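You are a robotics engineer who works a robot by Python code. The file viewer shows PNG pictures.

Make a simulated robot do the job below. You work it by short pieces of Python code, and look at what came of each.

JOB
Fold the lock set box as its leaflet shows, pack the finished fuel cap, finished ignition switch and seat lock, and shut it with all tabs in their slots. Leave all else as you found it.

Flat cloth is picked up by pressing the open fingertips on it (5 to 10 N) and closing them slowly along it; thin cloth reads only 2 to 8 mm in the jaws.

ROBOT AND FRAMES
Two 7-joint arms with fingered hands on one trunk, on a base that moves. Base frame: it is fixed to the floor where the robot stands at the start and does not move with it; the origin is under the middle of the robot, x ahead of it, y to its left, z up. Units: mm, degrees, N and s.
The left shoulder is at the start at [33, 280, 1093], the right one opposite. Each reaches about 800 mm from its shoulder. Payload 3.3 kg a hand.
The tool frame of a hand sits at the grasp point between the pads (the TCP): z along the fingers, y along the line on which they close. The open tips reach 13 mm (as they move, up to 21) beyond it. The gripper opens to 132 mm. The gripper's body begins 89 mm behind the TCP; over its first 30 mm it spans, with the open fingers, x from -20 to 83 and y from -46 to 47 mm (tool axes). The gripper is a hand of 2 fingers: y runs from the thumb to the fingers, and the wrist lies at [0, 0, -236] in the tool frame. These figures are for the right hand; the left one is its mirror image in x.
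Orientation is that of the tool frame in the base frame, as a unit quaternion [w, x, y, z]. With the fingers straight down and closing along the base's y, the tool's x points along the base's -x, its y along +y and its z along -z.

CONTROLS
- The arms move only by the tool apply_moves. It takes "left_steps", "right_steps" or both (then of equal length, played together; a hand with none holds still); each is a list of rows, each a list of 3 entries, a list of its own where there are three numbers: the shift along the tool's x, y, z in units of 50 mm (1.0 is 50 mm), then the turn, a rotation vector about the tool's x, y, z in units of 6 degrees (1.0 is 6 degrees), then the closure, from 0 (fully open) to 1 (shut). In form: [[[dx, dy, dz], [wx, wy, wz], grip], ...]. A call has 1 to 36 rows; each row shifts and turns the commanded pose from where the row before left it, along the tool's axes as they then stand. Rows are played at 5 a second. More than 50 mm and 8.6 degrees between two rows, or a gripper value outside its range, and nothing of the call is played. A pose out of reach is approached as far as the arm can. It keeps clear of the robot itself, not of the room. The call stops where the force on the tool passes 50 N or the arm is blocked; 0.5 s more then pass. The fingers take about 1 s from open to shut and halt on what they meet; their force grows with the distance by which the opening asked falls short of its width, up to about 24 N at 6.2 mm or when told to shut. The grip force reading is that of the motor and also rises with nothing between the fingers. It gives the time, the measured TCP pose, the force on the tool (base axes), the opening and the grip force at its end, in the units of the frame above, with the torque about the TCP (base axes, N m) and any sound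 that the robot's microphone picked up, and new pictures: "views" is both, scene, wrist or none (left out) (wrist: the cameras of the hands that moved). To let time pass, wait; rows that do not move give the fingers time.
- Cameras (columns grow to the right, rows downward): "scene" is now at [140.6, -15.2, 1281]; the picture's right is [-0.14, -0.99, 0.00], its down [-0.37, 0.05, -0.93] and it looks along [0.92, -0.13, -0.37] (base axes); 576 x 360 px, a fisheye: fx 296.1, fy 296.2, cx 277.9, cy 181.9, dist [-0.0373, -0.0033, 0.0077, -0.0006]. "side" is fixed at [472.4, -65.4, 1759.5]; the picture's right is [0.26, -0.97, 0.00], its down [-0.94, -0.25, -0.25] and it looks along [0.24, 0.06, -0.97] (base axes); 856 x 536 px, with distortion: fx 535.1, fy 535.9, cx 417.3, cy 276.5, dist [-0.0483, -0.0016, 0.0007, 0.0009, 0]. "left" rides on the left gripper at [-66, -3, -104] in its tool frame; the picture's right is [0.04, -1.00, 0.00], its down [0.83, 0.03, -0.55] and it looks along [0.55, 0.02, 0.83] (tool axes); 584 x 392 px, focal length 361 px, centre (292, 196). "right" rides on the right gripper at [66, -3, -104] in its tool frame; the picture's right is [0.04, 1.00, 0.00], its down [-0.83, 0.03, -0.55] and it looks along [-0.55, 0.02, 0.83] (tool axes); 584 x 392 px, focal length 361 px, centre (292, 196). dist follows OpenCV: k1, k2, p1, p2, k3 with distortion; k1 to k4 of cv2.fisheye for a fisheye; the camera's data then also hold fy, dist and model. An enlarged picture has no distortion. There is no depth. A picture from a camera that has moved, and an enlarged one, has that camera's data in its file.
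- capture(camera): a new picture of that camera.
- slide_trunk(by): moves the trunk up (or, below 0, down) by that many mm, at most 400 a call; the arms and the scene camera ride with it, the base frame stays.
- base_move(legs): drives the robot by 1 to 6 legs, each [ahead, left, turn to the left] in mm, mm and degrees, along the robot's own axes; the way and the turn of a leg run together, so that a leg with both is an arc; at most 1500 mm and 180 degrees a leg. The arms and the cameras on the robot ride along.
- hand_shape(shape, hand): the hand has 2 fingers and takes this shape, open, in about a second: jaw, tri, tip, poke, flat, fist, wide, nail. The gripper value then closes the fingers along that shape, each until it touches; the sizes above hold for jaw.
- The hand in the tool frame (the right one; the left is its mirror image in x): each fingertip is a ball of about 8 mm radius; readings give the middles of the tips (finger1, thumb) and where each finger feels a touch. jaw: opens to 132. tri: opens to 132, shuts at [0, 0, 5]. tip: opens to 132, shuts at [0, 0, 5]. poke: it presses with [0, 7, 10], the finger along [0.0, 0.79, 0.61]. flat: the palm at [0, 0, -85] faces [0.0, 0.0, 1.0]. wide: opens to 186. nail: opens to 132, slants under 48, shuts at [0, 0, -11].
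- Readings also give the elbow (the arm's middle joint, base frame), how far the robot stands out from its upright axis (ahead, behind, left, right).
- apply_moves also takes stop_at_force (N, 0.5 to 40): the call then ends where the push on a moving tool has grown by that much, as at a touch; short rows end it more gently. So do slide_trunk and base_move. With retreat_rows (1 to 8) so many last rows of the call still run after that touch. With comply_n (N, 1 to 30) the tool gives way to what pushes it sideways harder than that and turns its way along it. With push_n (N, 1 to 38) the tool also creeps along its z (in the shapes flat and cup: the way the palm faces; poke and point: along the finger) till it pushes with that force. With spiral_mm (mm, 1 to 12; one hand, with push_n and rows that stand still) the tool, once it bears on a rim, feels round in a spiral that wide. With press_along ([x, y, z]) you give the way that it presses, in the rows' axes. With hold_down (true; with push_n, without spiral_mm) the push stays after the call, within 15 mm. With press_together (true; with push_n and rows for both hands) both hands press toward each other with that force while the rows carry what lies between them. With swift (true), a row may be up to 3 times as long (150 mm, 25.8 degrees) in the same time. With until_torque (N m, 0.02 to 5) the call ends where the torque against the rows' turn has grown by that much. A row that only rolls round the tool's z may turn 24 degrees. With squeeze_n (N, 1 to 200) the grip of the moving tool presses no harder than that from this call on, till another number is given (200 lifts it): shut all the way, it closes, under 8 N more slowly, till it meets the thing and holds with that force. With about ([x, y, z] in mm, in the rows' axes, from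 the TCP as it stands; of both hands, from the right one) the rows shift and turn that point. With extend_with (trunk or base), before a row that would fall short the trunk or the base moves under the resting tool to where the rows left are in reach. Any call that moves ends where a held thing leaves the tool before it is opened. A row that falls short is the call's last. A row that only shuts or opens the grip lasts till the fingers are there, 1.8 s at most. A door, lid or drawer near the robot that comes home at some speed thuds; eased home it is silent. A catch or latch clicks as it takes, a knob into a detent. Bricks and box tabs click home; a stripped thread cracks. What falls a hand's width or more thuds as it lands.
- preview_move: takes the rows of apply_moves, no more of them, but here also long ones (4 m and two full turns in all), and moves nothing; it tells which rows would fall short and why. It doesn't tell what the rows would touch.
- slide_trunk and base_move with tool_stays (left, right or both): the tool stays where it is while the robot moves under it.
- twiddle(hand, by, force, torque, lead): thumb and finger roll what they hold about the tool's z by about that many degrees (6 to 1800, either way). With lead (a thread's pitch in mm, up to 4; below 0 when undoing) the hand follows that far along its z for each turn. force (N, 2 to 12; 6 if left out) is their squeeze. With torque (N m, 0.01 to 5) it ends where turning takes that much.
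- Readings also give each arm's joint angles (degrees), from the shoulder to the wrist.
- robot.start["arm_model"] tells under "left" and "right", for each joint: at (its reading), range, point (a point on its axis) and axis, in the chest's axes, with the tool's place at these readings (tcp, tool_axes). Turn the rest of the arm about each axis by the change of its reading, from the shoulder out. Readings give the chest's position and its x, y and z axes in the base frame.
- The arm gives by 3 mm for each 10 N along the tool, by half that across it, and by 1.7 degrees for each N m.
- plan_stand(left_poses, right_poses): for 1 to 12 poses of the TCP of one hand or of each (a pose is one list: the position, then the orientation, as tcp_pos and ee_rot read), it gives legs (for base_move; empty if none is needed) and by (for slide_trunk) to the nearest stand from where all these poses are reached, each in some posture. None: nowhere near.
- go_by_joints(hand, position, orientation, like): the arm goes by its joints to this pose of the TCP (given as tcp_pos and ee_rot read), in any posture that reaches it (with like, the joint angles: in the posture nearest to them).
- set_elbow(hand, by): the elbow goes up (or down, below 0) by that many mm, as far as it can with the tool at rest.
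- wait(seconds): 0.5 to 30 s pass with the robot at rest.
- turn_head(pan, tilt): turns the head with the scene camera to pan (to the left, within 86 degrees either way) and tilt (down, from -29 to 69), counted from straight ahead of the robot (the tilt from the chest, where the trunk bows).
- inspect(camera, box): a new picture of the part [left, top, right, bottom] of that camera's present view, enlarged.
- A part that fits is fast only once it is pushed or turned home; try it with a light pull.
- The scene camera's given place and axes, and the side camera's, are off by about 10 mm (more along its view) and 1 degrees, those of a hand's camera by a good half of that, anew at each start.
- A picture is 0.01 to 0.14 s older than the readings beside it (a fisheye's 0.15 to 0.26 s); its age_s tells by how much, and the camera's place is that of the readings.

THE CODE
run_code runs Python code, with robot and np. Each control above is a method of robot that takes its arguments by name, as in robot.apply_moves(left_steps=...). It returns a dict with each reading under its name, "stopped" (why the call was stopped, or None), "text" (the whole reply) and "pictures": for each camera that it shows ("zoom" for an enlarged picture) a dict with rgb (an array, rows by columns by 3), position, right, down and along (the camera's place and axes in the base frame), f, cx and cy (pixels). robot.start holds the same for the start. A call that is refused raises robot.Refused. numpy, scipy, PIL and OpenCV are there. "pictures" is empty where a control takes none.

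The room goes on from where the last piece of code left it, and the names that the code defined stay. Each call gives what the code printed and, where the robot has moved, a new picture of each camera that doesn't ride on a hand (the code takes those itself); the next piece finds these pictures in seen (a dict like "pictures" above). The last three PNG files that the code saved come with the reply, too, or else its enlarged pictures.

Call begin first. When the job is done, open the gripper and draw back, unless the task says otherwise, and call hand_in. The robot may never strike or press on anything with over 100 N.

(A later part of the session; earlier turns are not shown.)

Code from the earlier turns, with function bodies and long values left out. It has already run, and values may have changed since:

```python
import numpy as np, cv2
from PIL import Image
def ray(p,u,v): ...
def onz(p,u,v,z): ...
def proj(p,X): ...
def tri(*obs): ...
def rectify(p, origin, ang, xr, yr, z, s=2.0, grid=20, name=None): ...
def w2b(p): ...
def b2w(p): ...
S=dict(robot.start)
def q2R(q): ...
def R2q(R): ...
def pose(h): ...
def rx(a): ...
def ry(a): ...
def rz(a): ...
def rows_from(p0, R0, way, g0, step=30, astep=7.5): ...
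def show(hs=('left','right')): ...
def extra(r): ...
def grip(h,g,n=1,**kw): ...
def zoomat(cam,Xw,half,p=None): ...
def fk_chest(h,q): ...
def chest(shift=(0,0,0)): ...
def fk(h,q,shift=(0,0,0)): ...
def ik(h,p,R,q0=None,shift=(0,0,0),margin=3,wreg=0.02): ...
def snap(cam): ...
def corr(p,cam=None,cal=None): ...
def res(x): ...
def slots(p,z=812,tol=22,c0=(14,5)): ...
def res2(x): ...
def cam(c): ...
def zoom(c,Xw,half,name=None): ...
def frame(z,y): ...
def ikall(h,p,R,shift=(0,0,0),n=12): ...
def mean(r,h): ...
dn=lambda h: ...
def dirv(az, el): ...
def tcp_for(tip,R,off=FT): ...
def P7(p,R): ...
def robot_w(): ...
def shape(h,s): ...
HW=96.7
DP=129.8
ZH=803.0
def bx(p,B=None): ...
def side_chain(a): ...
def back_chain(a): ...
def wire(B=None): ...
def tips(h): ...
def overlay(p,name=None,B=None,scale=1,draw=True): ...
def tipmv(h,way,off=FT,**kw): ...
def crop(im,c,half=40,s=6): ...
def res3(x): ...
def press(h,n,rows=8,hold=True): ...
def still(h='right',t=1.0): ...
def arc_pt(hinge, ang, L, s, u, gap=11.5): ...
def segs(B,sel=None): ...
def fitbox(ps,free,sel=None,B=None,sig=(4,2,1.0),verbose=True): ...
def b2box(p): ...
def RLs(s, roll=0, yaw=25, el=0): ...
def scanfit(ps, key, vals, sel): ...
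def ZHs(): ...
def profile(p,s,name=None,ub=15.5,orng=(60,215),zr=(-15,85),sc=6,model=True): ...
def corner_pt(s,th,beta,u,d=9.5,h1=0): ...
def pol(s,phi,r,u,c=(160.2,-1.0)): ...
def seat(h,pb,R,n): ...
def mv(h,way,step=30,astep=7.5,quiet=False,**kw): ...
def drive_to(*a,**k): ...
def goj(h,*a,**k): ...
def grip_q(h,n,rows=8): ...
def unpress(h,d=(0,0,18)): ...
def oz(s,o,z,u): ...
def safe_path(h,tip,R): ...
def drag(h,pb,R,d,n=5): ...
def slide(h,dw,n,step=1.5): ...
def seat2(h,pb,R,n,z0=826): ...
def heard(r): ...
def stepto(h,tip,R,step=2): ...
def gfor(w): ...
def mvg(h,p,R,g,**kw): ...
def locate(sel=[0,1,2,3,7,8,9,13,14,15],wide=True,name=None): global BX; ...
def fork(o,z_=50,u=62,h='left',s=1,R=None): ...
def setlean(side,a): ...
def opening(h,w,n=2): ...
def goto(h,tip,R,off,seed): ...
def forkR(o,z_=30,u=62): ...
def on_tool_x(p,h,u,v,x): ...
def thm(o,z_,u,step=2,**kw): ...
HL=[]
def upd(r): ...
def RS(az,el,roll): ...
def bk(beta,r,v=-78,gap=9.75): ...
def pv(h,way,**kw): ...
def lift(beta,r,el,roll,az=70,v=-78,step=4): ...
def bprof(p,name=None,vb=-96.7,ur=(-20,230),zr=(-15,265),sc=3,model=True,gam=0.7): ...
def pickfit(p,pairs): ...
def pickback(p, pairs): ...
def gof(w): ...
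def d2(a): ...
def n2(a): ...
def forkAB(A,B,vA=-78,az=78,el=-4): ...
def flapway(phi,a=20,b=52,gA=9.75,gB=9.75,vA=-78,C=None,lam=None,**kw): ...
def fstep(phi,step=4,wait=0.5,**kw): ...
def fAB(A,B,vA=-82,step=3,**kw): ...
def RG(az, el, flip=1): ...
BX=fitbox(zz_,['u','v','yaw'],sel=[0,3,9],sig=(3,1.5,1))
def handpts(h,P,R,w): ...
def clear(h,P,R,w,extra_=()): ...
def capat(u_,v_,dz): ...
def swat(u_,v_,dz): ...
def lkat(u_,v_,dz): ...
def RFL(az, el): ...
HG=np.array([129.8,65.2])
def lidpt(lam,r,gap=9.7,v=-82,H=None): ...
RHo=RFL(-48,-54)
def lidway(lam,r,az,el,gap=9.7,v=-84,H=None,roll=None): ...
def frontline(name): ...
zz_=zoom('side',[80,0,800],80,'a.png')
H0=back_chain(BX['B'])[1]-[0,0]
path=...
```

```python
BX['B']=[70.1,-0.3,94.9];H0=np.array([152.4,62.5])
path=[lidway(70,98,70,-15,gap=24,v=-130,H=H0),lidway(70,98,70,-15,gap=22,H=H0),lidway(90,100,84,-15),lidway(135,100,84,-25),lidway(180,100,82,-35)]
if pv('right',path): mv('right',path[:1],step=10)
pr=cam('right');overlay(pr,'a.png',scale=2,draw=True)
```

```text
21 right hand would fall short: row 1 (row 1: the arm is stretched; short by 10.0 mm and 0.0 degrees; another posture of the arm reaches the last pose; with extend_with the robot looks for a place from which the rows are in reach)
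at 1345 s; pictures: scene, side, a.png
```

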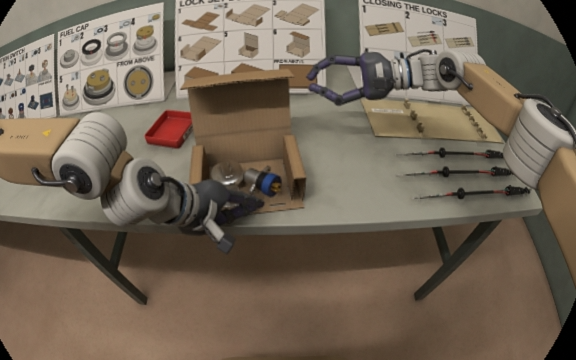

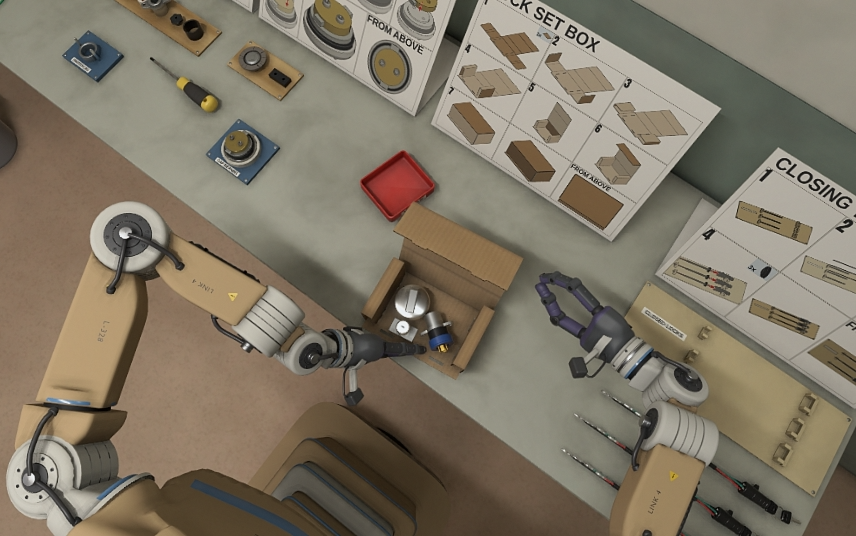

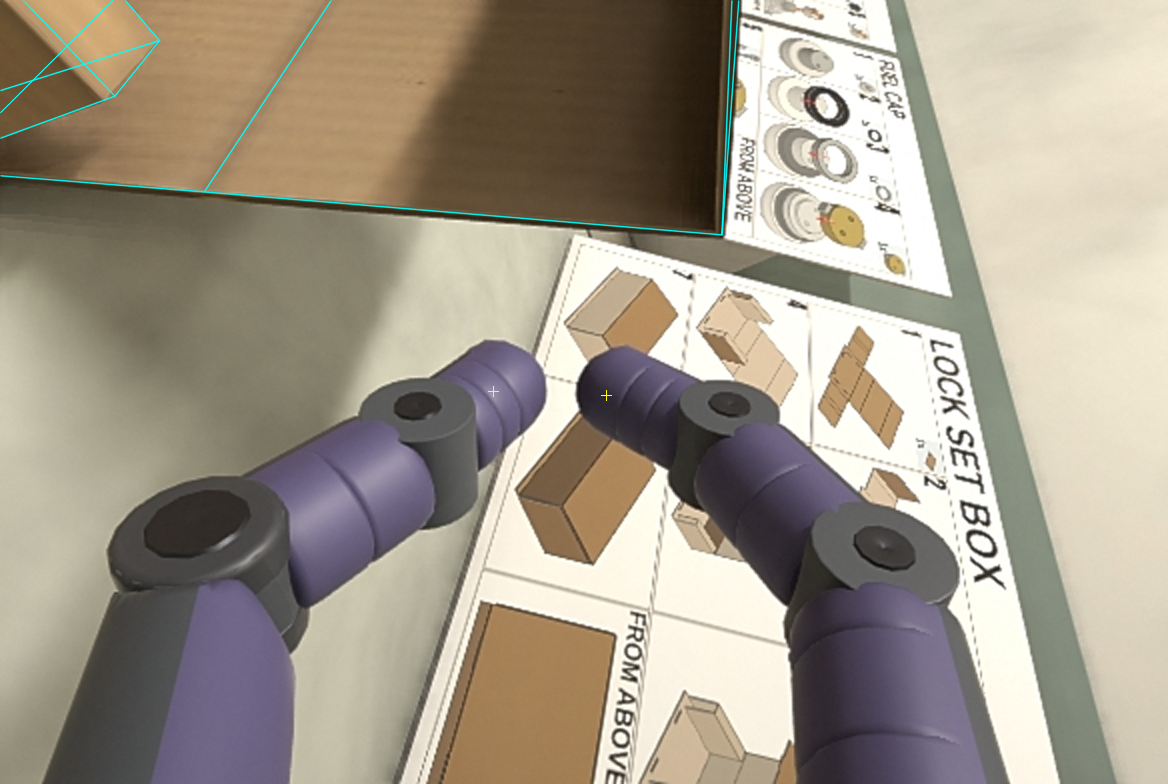

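```python
path=[lidway(70,97,62,-15,gap=25,v=-125,H=H0),lidway(70,97,62,-15,gap=23,H=H0)]
def lstep(w,step=4,tag=''):
    r=mv('right',[w],step=step,astep=3,quiet=True)
    r2=upd(robot.wait(seconds=0.5));t=b2box((tips('right')[0]+tips('right')[1])/2)-[0,0,ZH];f=rz(-BX['yaw'])@mean(r2,'right')
    print(tag,t,'F',f,'M2',round(((t[0]-HG[0])*f[2]-(t[2]-HG[1])*f[0])/1000,2),'L',b2box(tips('left')[0]),mean(r2,'left'),r2.get('right_touch'))
def hb(b): return np.array([DP,-1.3])+66.5*d2(b)
if pv('right',path+[lidway(80,98,72,-15,H=hb(80)),lidway(90,100,84,-15)]):
    mv('right',path,step=8,stop_at_force=3,quiet=True)
    lstep(lidway(76,98,68,-15,H=hb(76),gap=13),tag=76)
    lstep(lidway(83,98,76,-15,H=hb(83),gap=11),tag=83)
    lstep(lidway(90,98,83,-15,H=hb(90)),tag=90)
    lstep(lidway(98,98,86,-16),tag=98)
pr=cam('right');overlay(pr,'a.png',scale=2,draw=False)
zz_=zoom('side',[80,0,830],80,'b.png')
```

```text
10 every row is in reach
76 [181.9 -84.  154.3] F [ 0.5 -0.6 -0.4] M2 -0.07 L [ 14.7 -16.4 809. ] [-0.1 -2.6 18. ] [None, [8.3, -20.8, -9.0]]
83 [160.3 -84.1 160.2] F [ 0.6  0.  -0.5] M2 -0.07 L [ 14.7 -16.4 809. ] [ 0.2 -2.  17.6] [None, [7.4, -17.6, -5.5]]
90 [140.5 -83.4 163.4] F [ 1.   0.1 -0.1] M2 -0.1 L [ 14.8 -16.3 809. ] [ 0.2 -2.6 18.2] [None, [7.1, -15.8, -5.4]]
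98 [125.1 -83.  163.2] F [0.9 0.3 0.6] M2 -0.09 L [ 14.8 -16.3 809. ] [ 0.  -2.8 18.3] [None, [7.7, -14.1, -0.4]]
at 1357 s; pictures: scene, side, a.png, b.png
```

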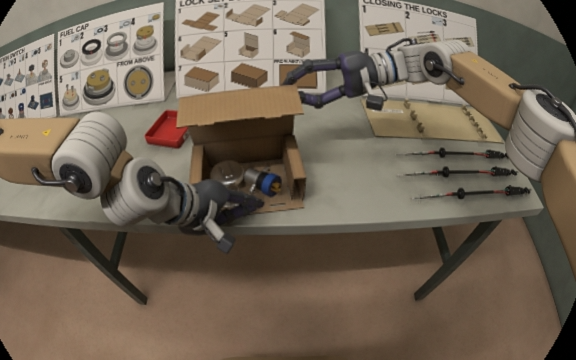

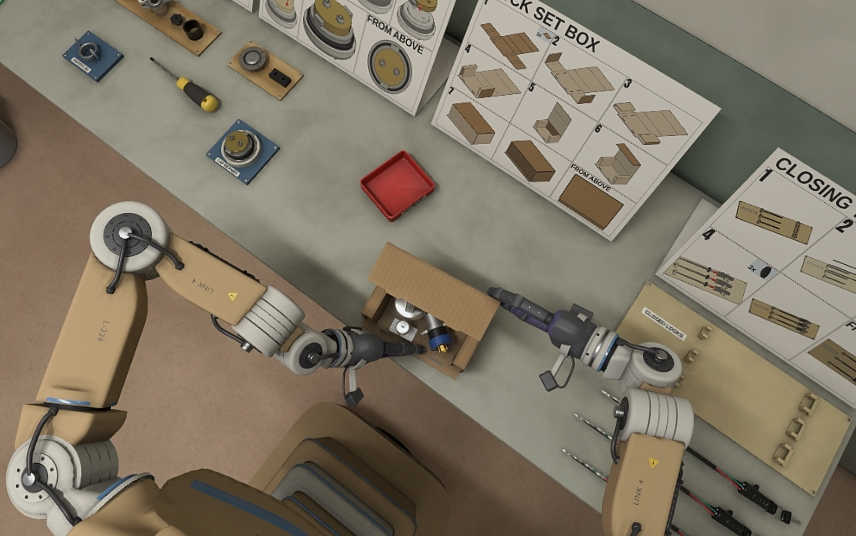

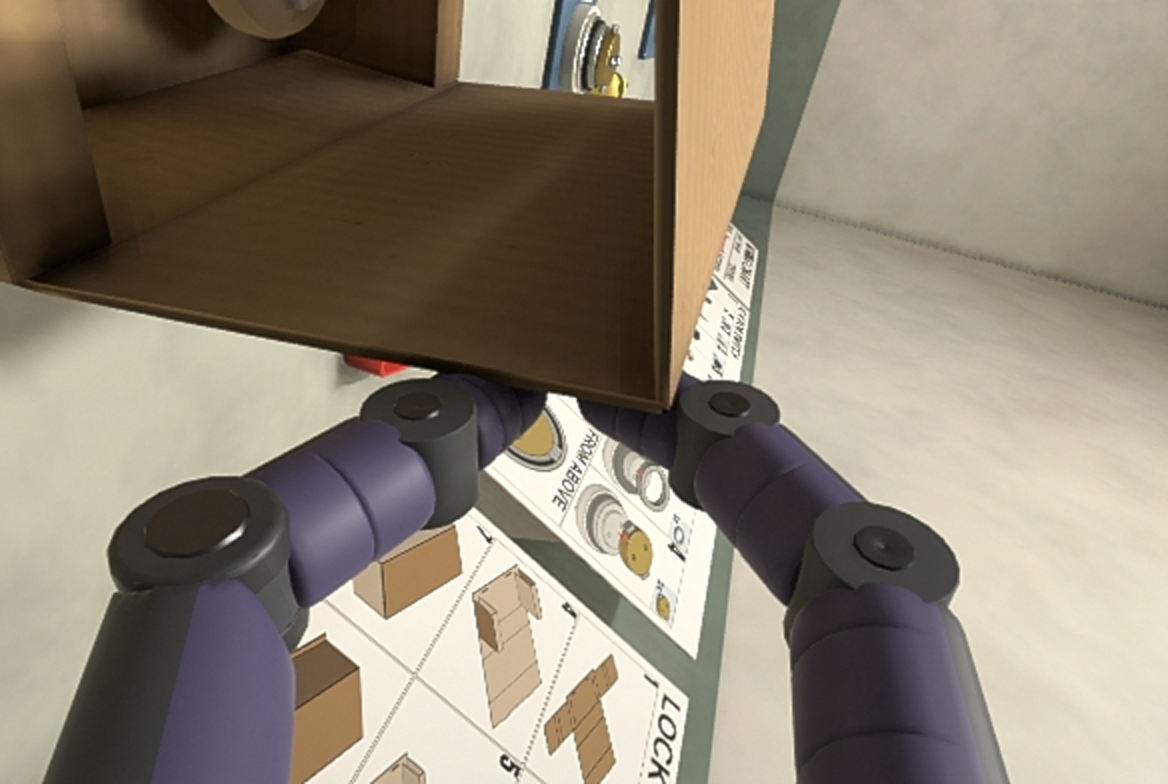

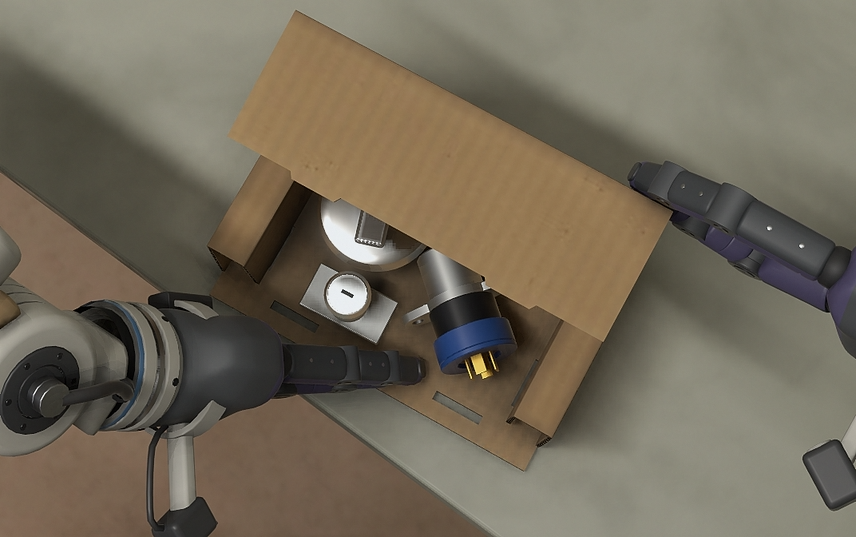

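```python
for lam,el in ((108,-18),(118,-20),(128,-22)):
    lstep(lidway(lam,97,87,el),tag=lam)
pr=cam('right');overlay(pr,'a.png',scale=2,draw=False)
zz_=zoom('side',[80,0,830],80,'b.png')
```

```text
108 [109.4 -83.9 161.2] F [2.1 1.3 0.6] M2 -0.21 L [ 14.8 -16.3 809. ] [-0.2 -2.5 18.1] [[7.0, 13.9, 1.7], [7.7, -12.4, 3.0]]
118 [ 93.2 -83.7 156.4] F [2.1 0.6 0.6] M2 -0.22 L [ 14.8 -16.5 809.2] [ 0.3 -2.6 17.8] [[7.0, 11.8, 3.9], [8.3, -11.3, 6.5]]
128 [ 78.9 -85.5 146.6] F [1.8 1.8 1.3] M2 -0.21 L [ 14.9 -16.5 809.3] [ 0.2 -3.2 18.5] [[7.2, 9.8, 7.3], [8.5, -9.6, 6.8]]
at 1363 s; pictures: scene, side, a.png, b.png
```

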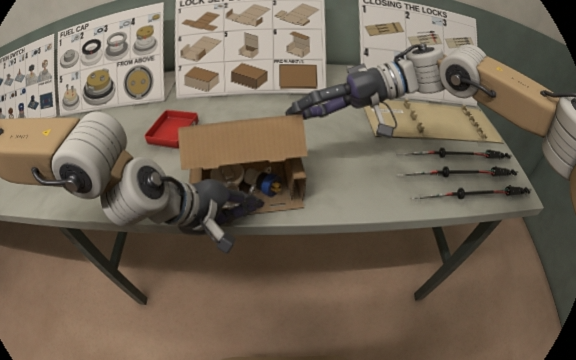

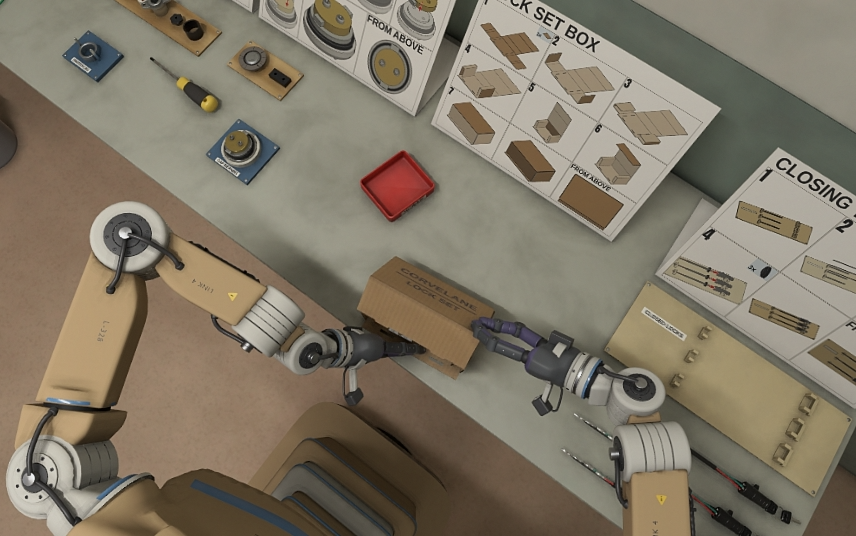

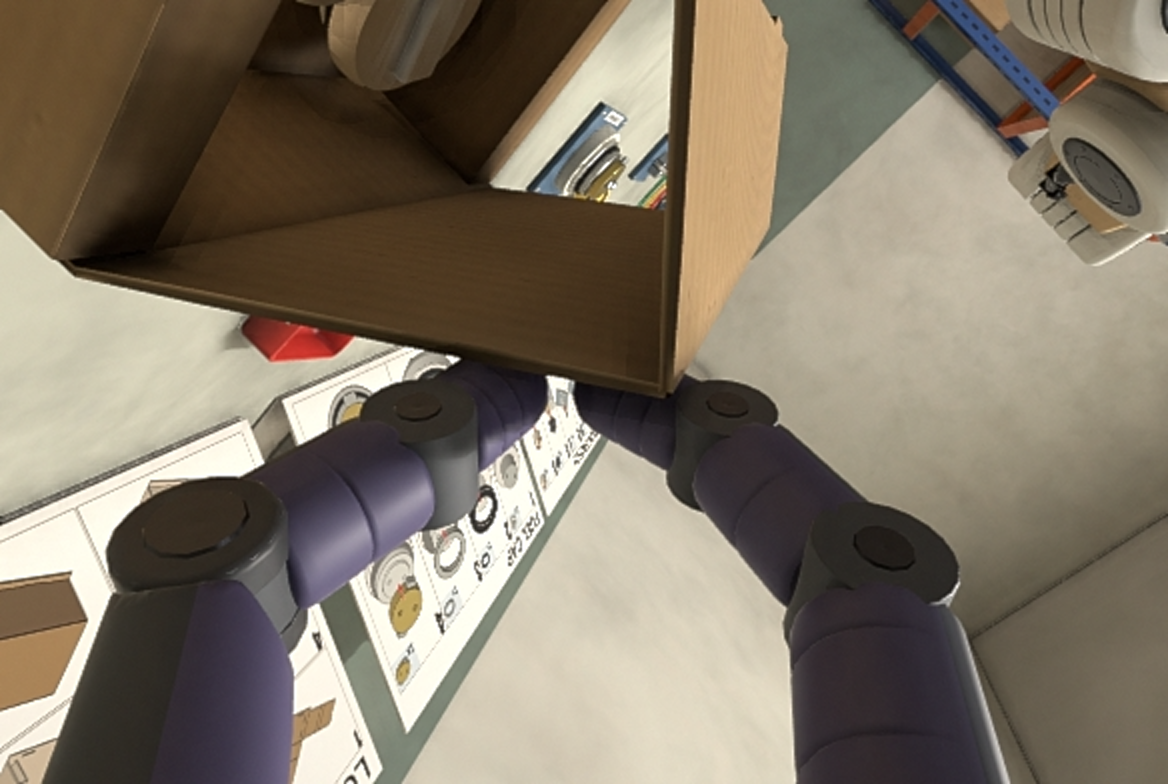

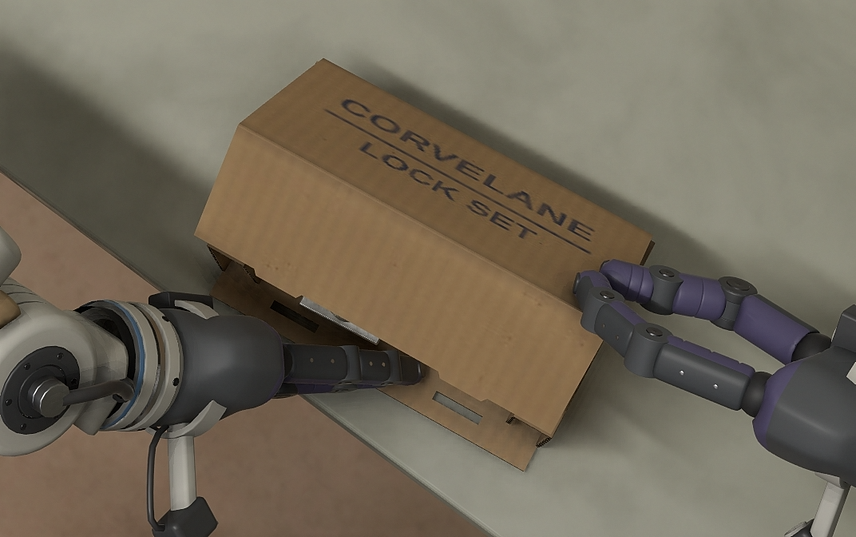

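```python
unpress('left',(0,0,17))
tipmv('left',[(bx([-20,10,ZH+30]),RHo),(bx([-45,90,ZH+45]),RFL(-55,-54))],quiet=True,step=10,stop_at_force=3)
for lam,el in ((138,-25),(147,-27),(155,-30)):
    lstep(lidway(lam,97,87,el),tag=lam)
pr=cam('right');overlay(pr,'a.png',scale=2,draw=False)
zz_=zoom('side',[80,0,830],80,'b.png')
zc=zoom('scene',bx([15,0,835]),60,'c.png')
```

```text
138 [ 64.8 -84.2 138.8] F [ 1.2 -0.3  1. ] M2 -0.16 L [-44.3  90.8 848.9] [ 0.2 -0.3 -0.2] [[6.2, 6.4, 5.4], None]
147 [ 53.3 -84.5 127.6] F [2.  0.1 1.6] M2 -0.25 L [-44.3  90.8 849. ] [ 0.  -0.  -0.1] [[5.2, 9.4, 12.3], None]
   ** HEARD 1375.0 click, click
155 [ 44.  -84.5 115.1] F [ 0.4 -0.1  1.6] M2 -0.16 L [-44.4  90.9 849. ] [ 0.1  0.  -0. ] [[5.7, 10.0, 14.8], None]
at 1375 s; pictures: scene, side, a.png, b.png, c.png
```

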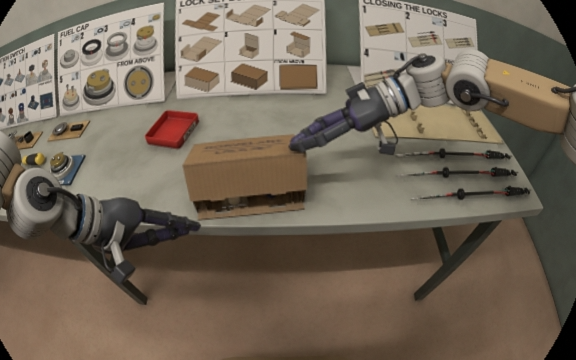

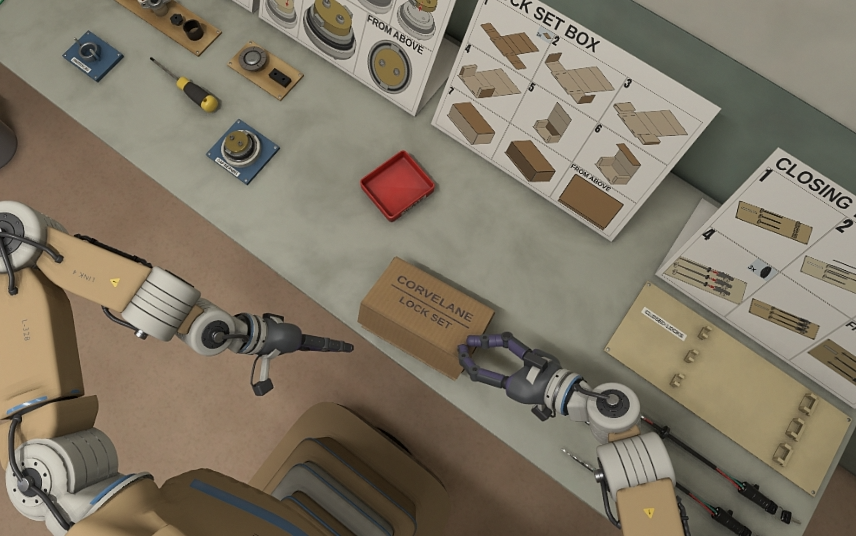

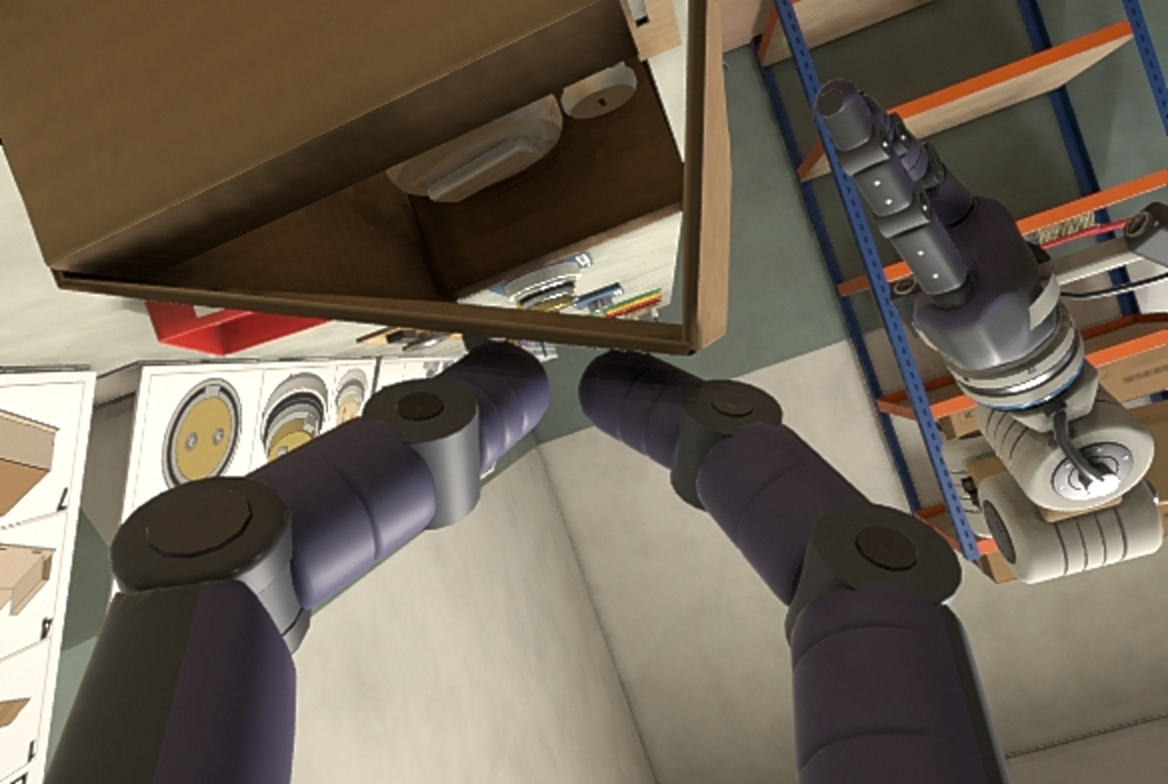

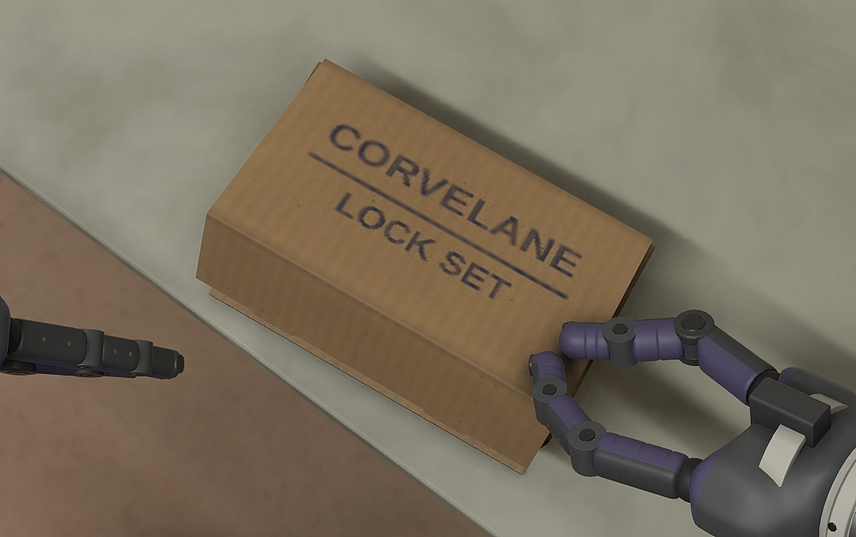

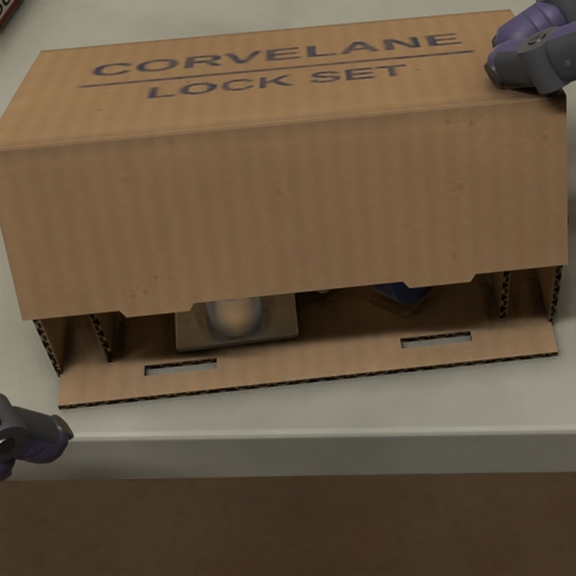

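```python
for lam,el in ((162,-32),(168,-33),(173,-34)):
    lstep(lidway(lam,97,86,el),tag=lam,step=3)
pr=cam('right');overlay(pr,'a.png',scale=2,draw=False)
zz_=zoom('side',[80,0,830],80,'b.png')
zc=zoom('scene',bx([15,0,825]),55,'c.png')
```

```text
162 [ 39.7 -82.9 104.5] F [0.7 1.  1.6] M2 -0.18 L [-44.3  91.  848.9] [ 0.2  0.1 -0.1] [[5.3, 8.2, 14.5], None]
168 [ 35.2 -85.8  96.1] F [1.  0.5 1.6] M2 -0.18 L [-44.3  90.9 848.9] [0.3 0.1 0.2] [[5.7, 9.0, 15.6], None]
173 [ 32.4 -86.   86.7] F [ 0.8 -0.3  1.8] M2 -0.19 L [-44.4  90.9 849. ] [-0.3  0.2  0. ] [[5.0, 8.8, 13.9], None]
at 1381 s; pictures: scene, side, a.png, b.png, c.png
```

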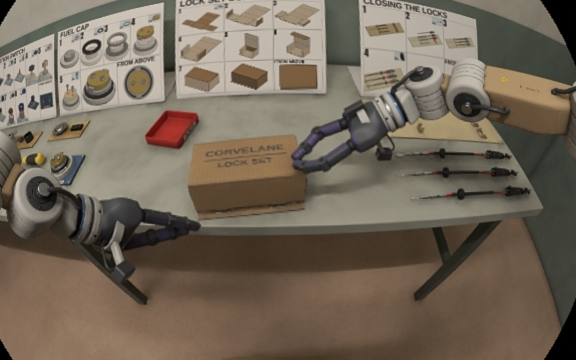

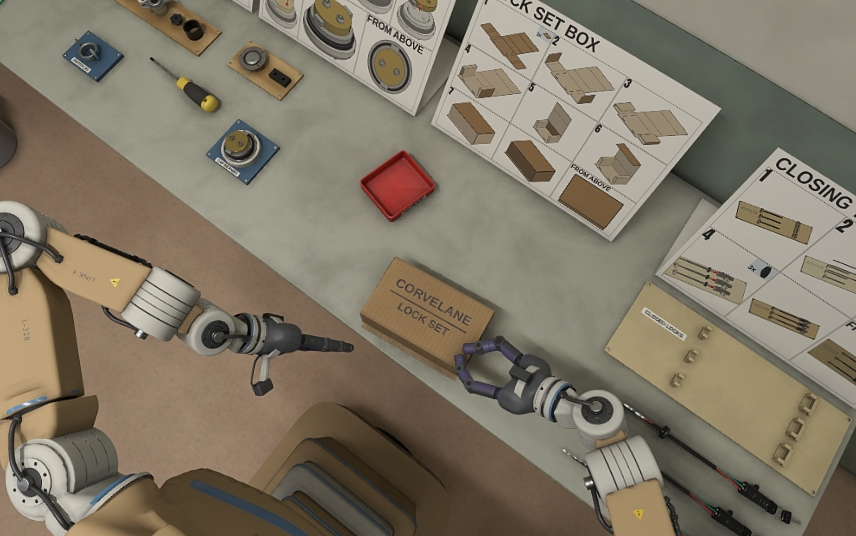

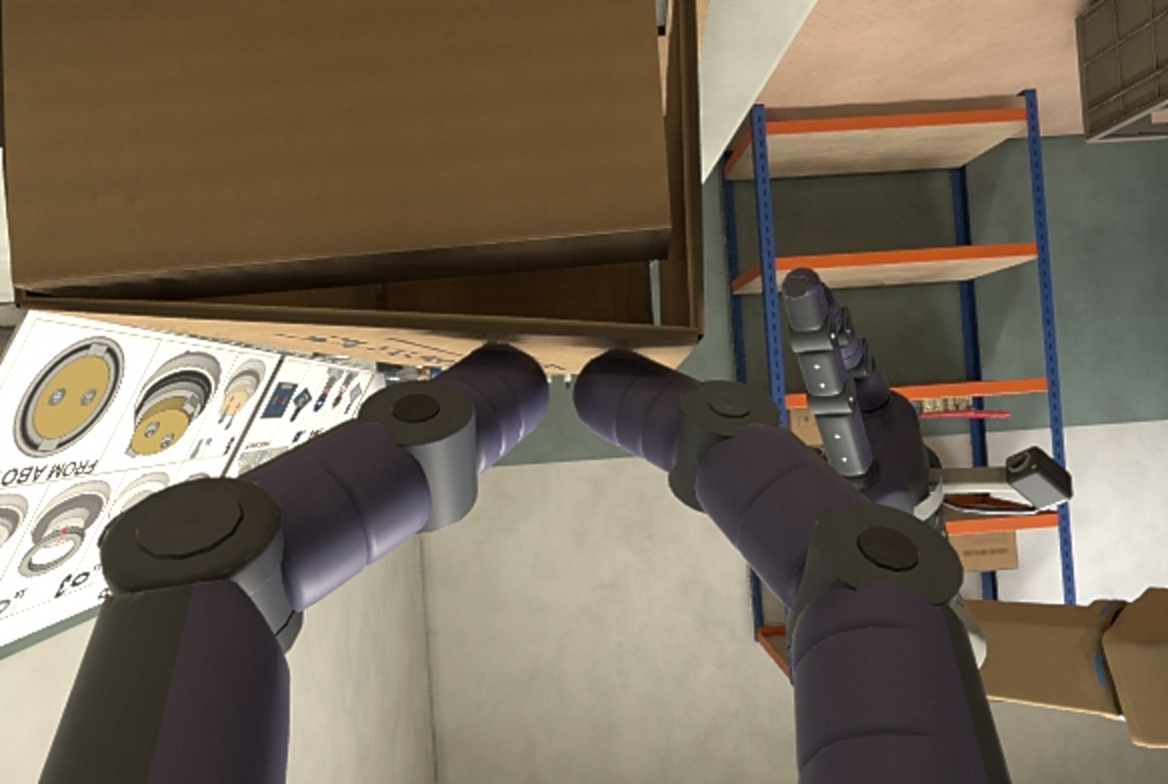

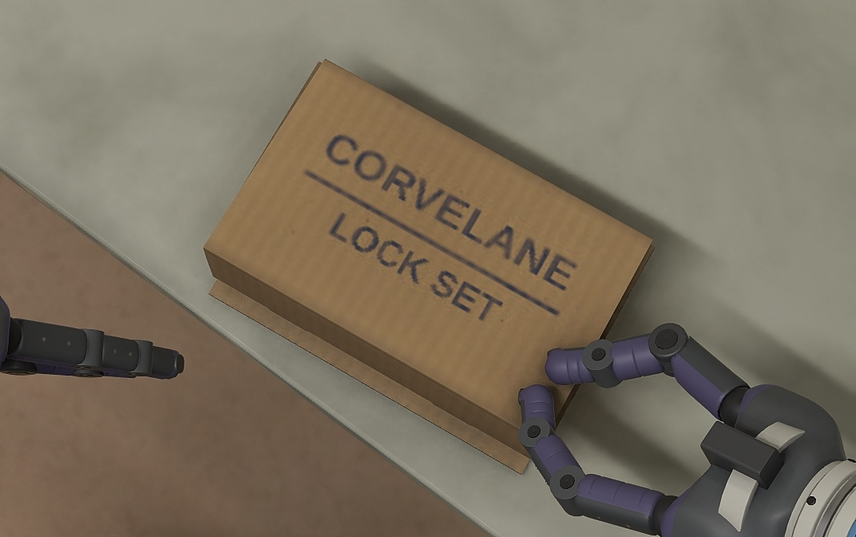

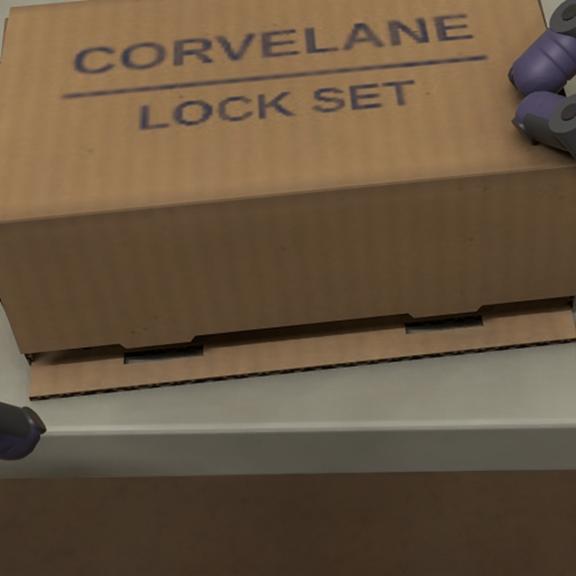

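```python
n0=len(HL)
for lam in (175.5,177.5,179,180.5,182):
    lstep(lidway(lam,97,86,-34),tag=lam,step=2)
    if S['right_force'][2]>6: break
print(HL[n0:])
pr=cam('right');overlay(pr,'a.png',scale=2,draw=False)
zc=zoom('scene',bx([15,0,825]),55,'c.png')
```

```text
175.5 [ 34.6 -84.3  84.1] F [-0.3 -0.3  1.6] M2 -0.15 L [-44.4  90.9 849. ] [ 0.3 -0.  -0.1] [None, [5.0, -11.7, 14.2]]
177.5 [ 34.3 -83.9  80.8] F [-0.8 -0.2  1.8] M2 -0.16 L [-44.4  90.9 849. ] [ 0.1 -0.3 -0.5] [None, [5.0, -12.0, 14.0]]
179 [ 32.7 -84.6  78.9] F [-0.4 -0.5  3.4] M2 -0.32 L [-44.3  91.  848.9] [-0.3 -0.3  0. ] [None, [5.3, -11.5, 14.4]]
180.5 [ 34.7 -83.6  79.1] F [0.1 0.8 7.7] M2 -0.73 L [-44.4  91.  848.9] [-0.   0.1 -0.1] [[4.3, 8.2, 13.7], [4.6, -13.3, 13.8]]
[]
at 1386 s; pictures: scene, side, a.png, c.png
```

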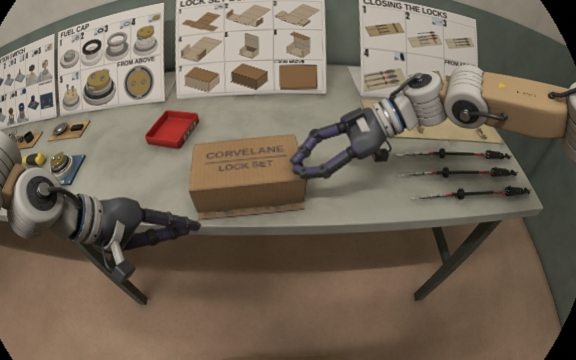

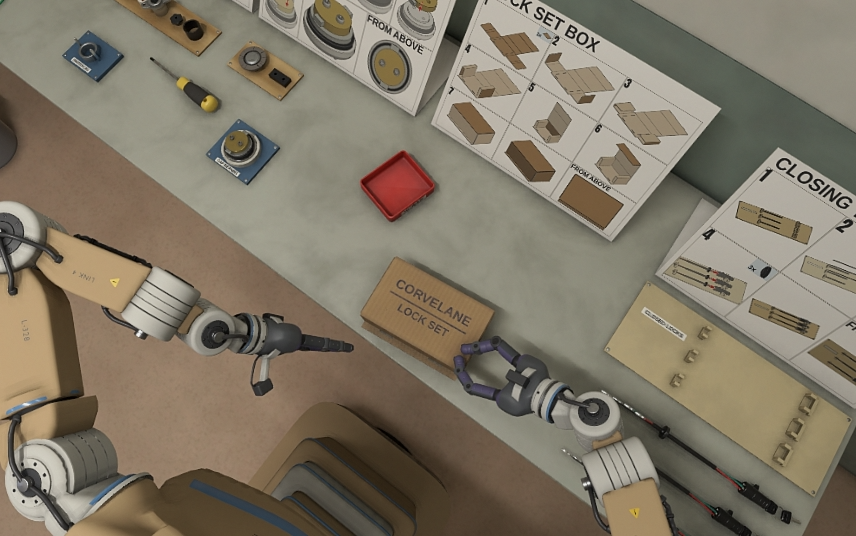

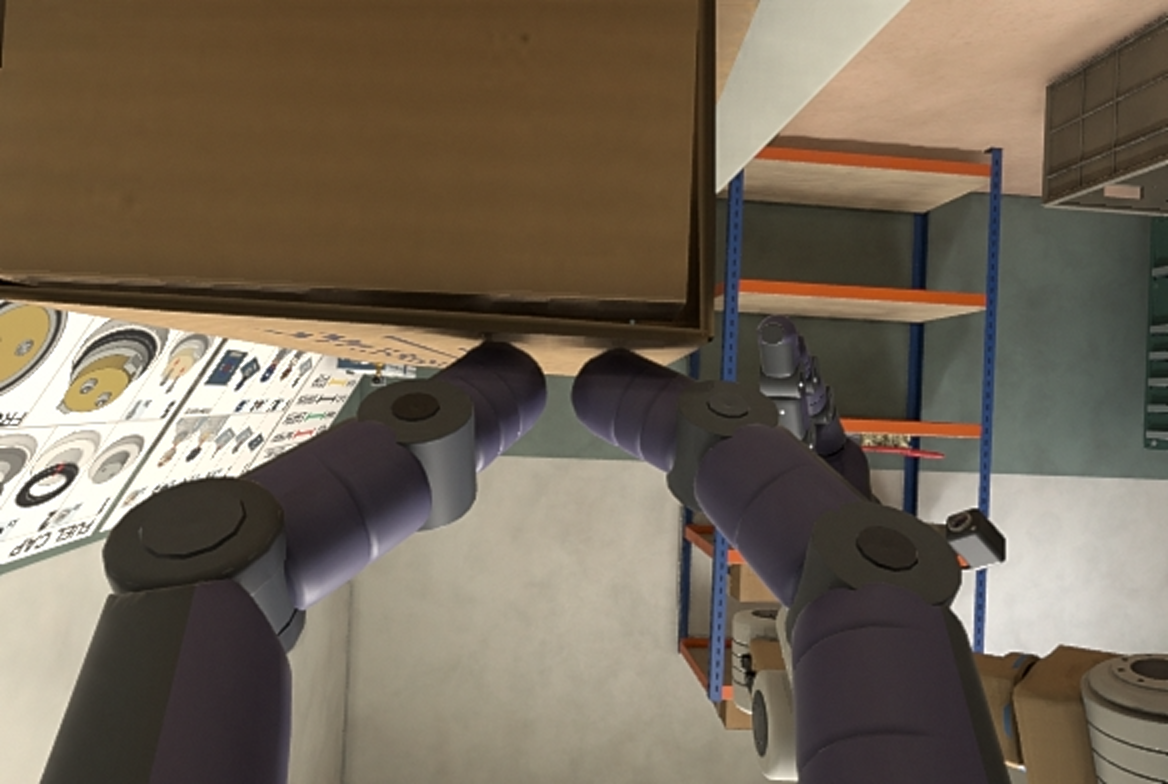

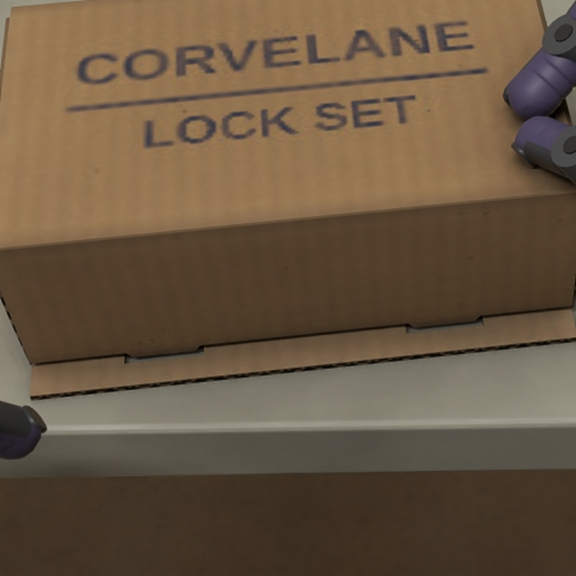

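```python
def gam(name,g_=0.6):
    a=np.array(Image.open(name)).astype(float);Image.fromarray((255*(a/255)**g_).astype(np.uint8)).save(name)
zc=zoom('scene',bx([12,50,806]),18,'a.png');gam('a.png')
zs=zoom('side',bx([12,50,806]),22,'b.png');gam('b.png')
pl=cam('left');overlay(pl,'c.png',scale=2,draw=False)
```

```text
at 1386 s; pictures: a.png, b.png, c.png
```

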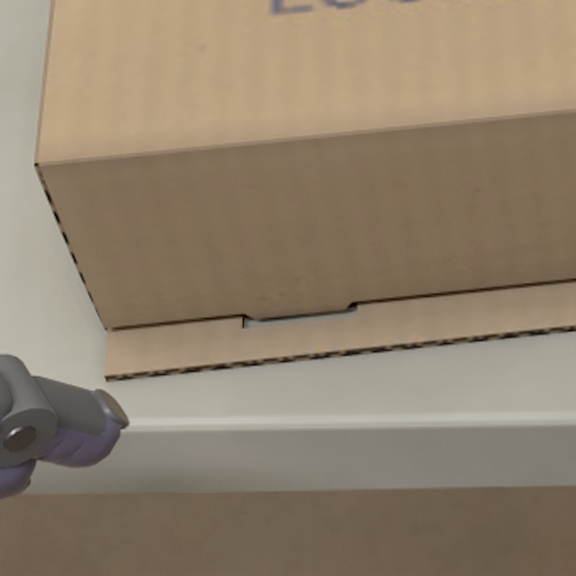

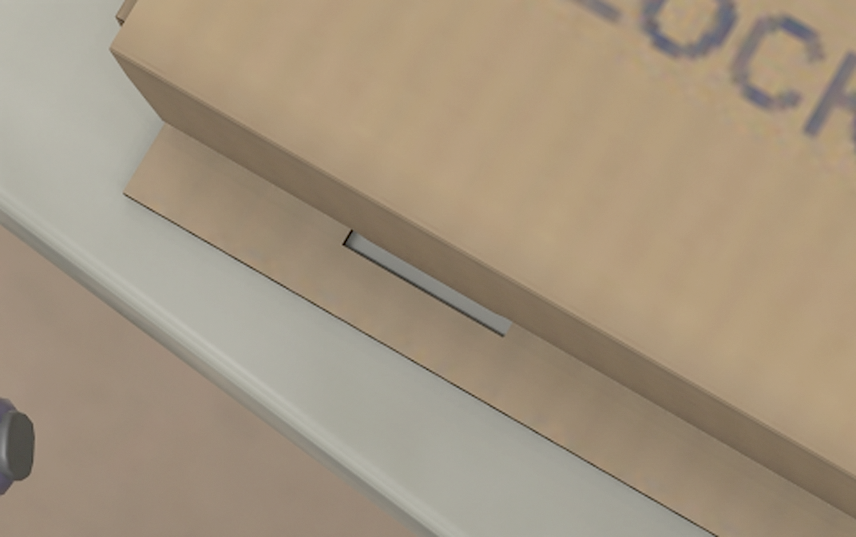

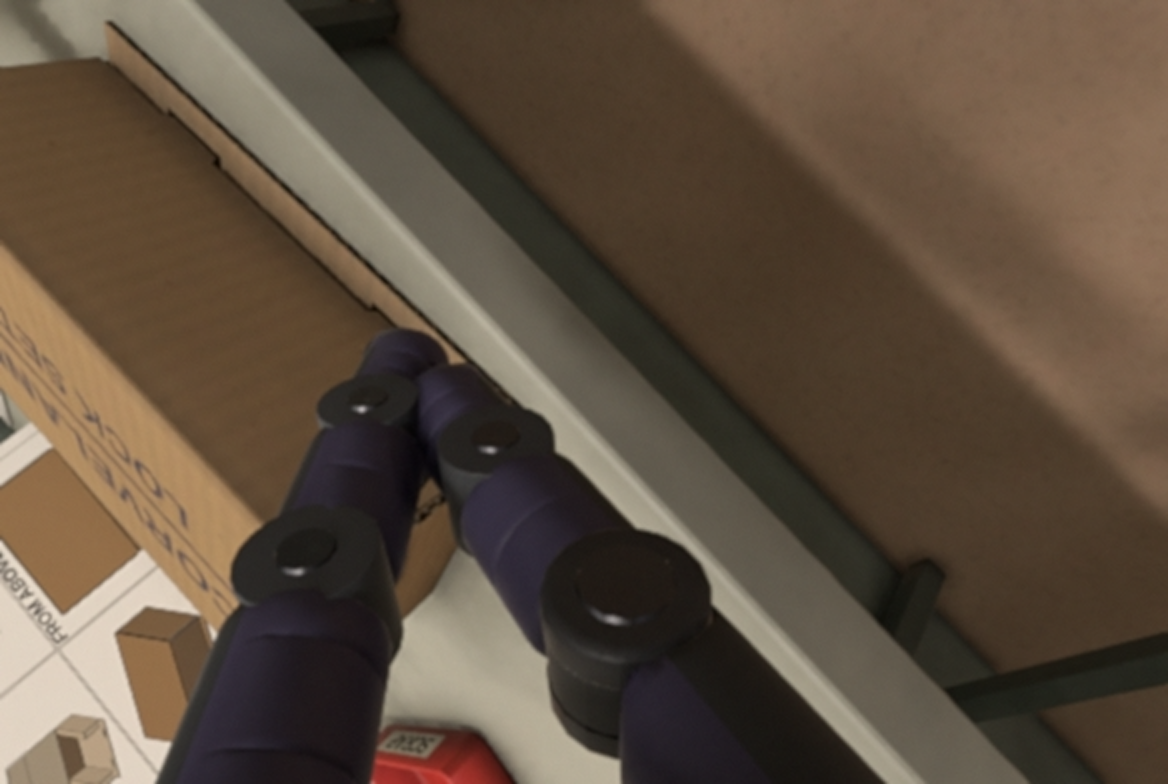

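```python
n0=len(HL)
ub=rz(BX['yaw'])@np.array([1.,0,0])
for d in (2,2,2):
    slide('right',ub*d,9,step=1)
    if len(HL)>n0: break
print(HL[n0:])
pr=cam('right');overlay(pr,'a.png',scale=2,draw=False)
zs=zoom('side',bx([12,50,806]),22,'b.png');gam('b.png')
```

```text
>> right_touch: [[5.1, 9.0, 14.2], [5.2, -12.0, 14.5]] | right joints allow a turn about the tool's z of: [230.0, -180.0]
   right [ 24.6 -83.2 882.8] FL [ 0.5  0.5 -0.1] FR [-2.2 -0.9  8.1]
  >> right_touch: [[5.1, 10.5, 15.0], -] | right joints allow a turn about the tool's z of: [230.0, -180.0]
   right [ 24.4 -83.5 881. ] FL [0.1 0.5 0.1] FR [-2.8 -1.5 10.7]
  >> right_touch: [[5.6, 10.8, 15.1], -] | right joints allow a turn about the tool's z of: [230.0, -180.0]
   right [ 24.5 -82.2 880.8] FL [0.2 0.4 0. ] FR [-3.  -1.1  8.7]
[]
at 1389 s; pictures: scene, side, a.png, b.png
```

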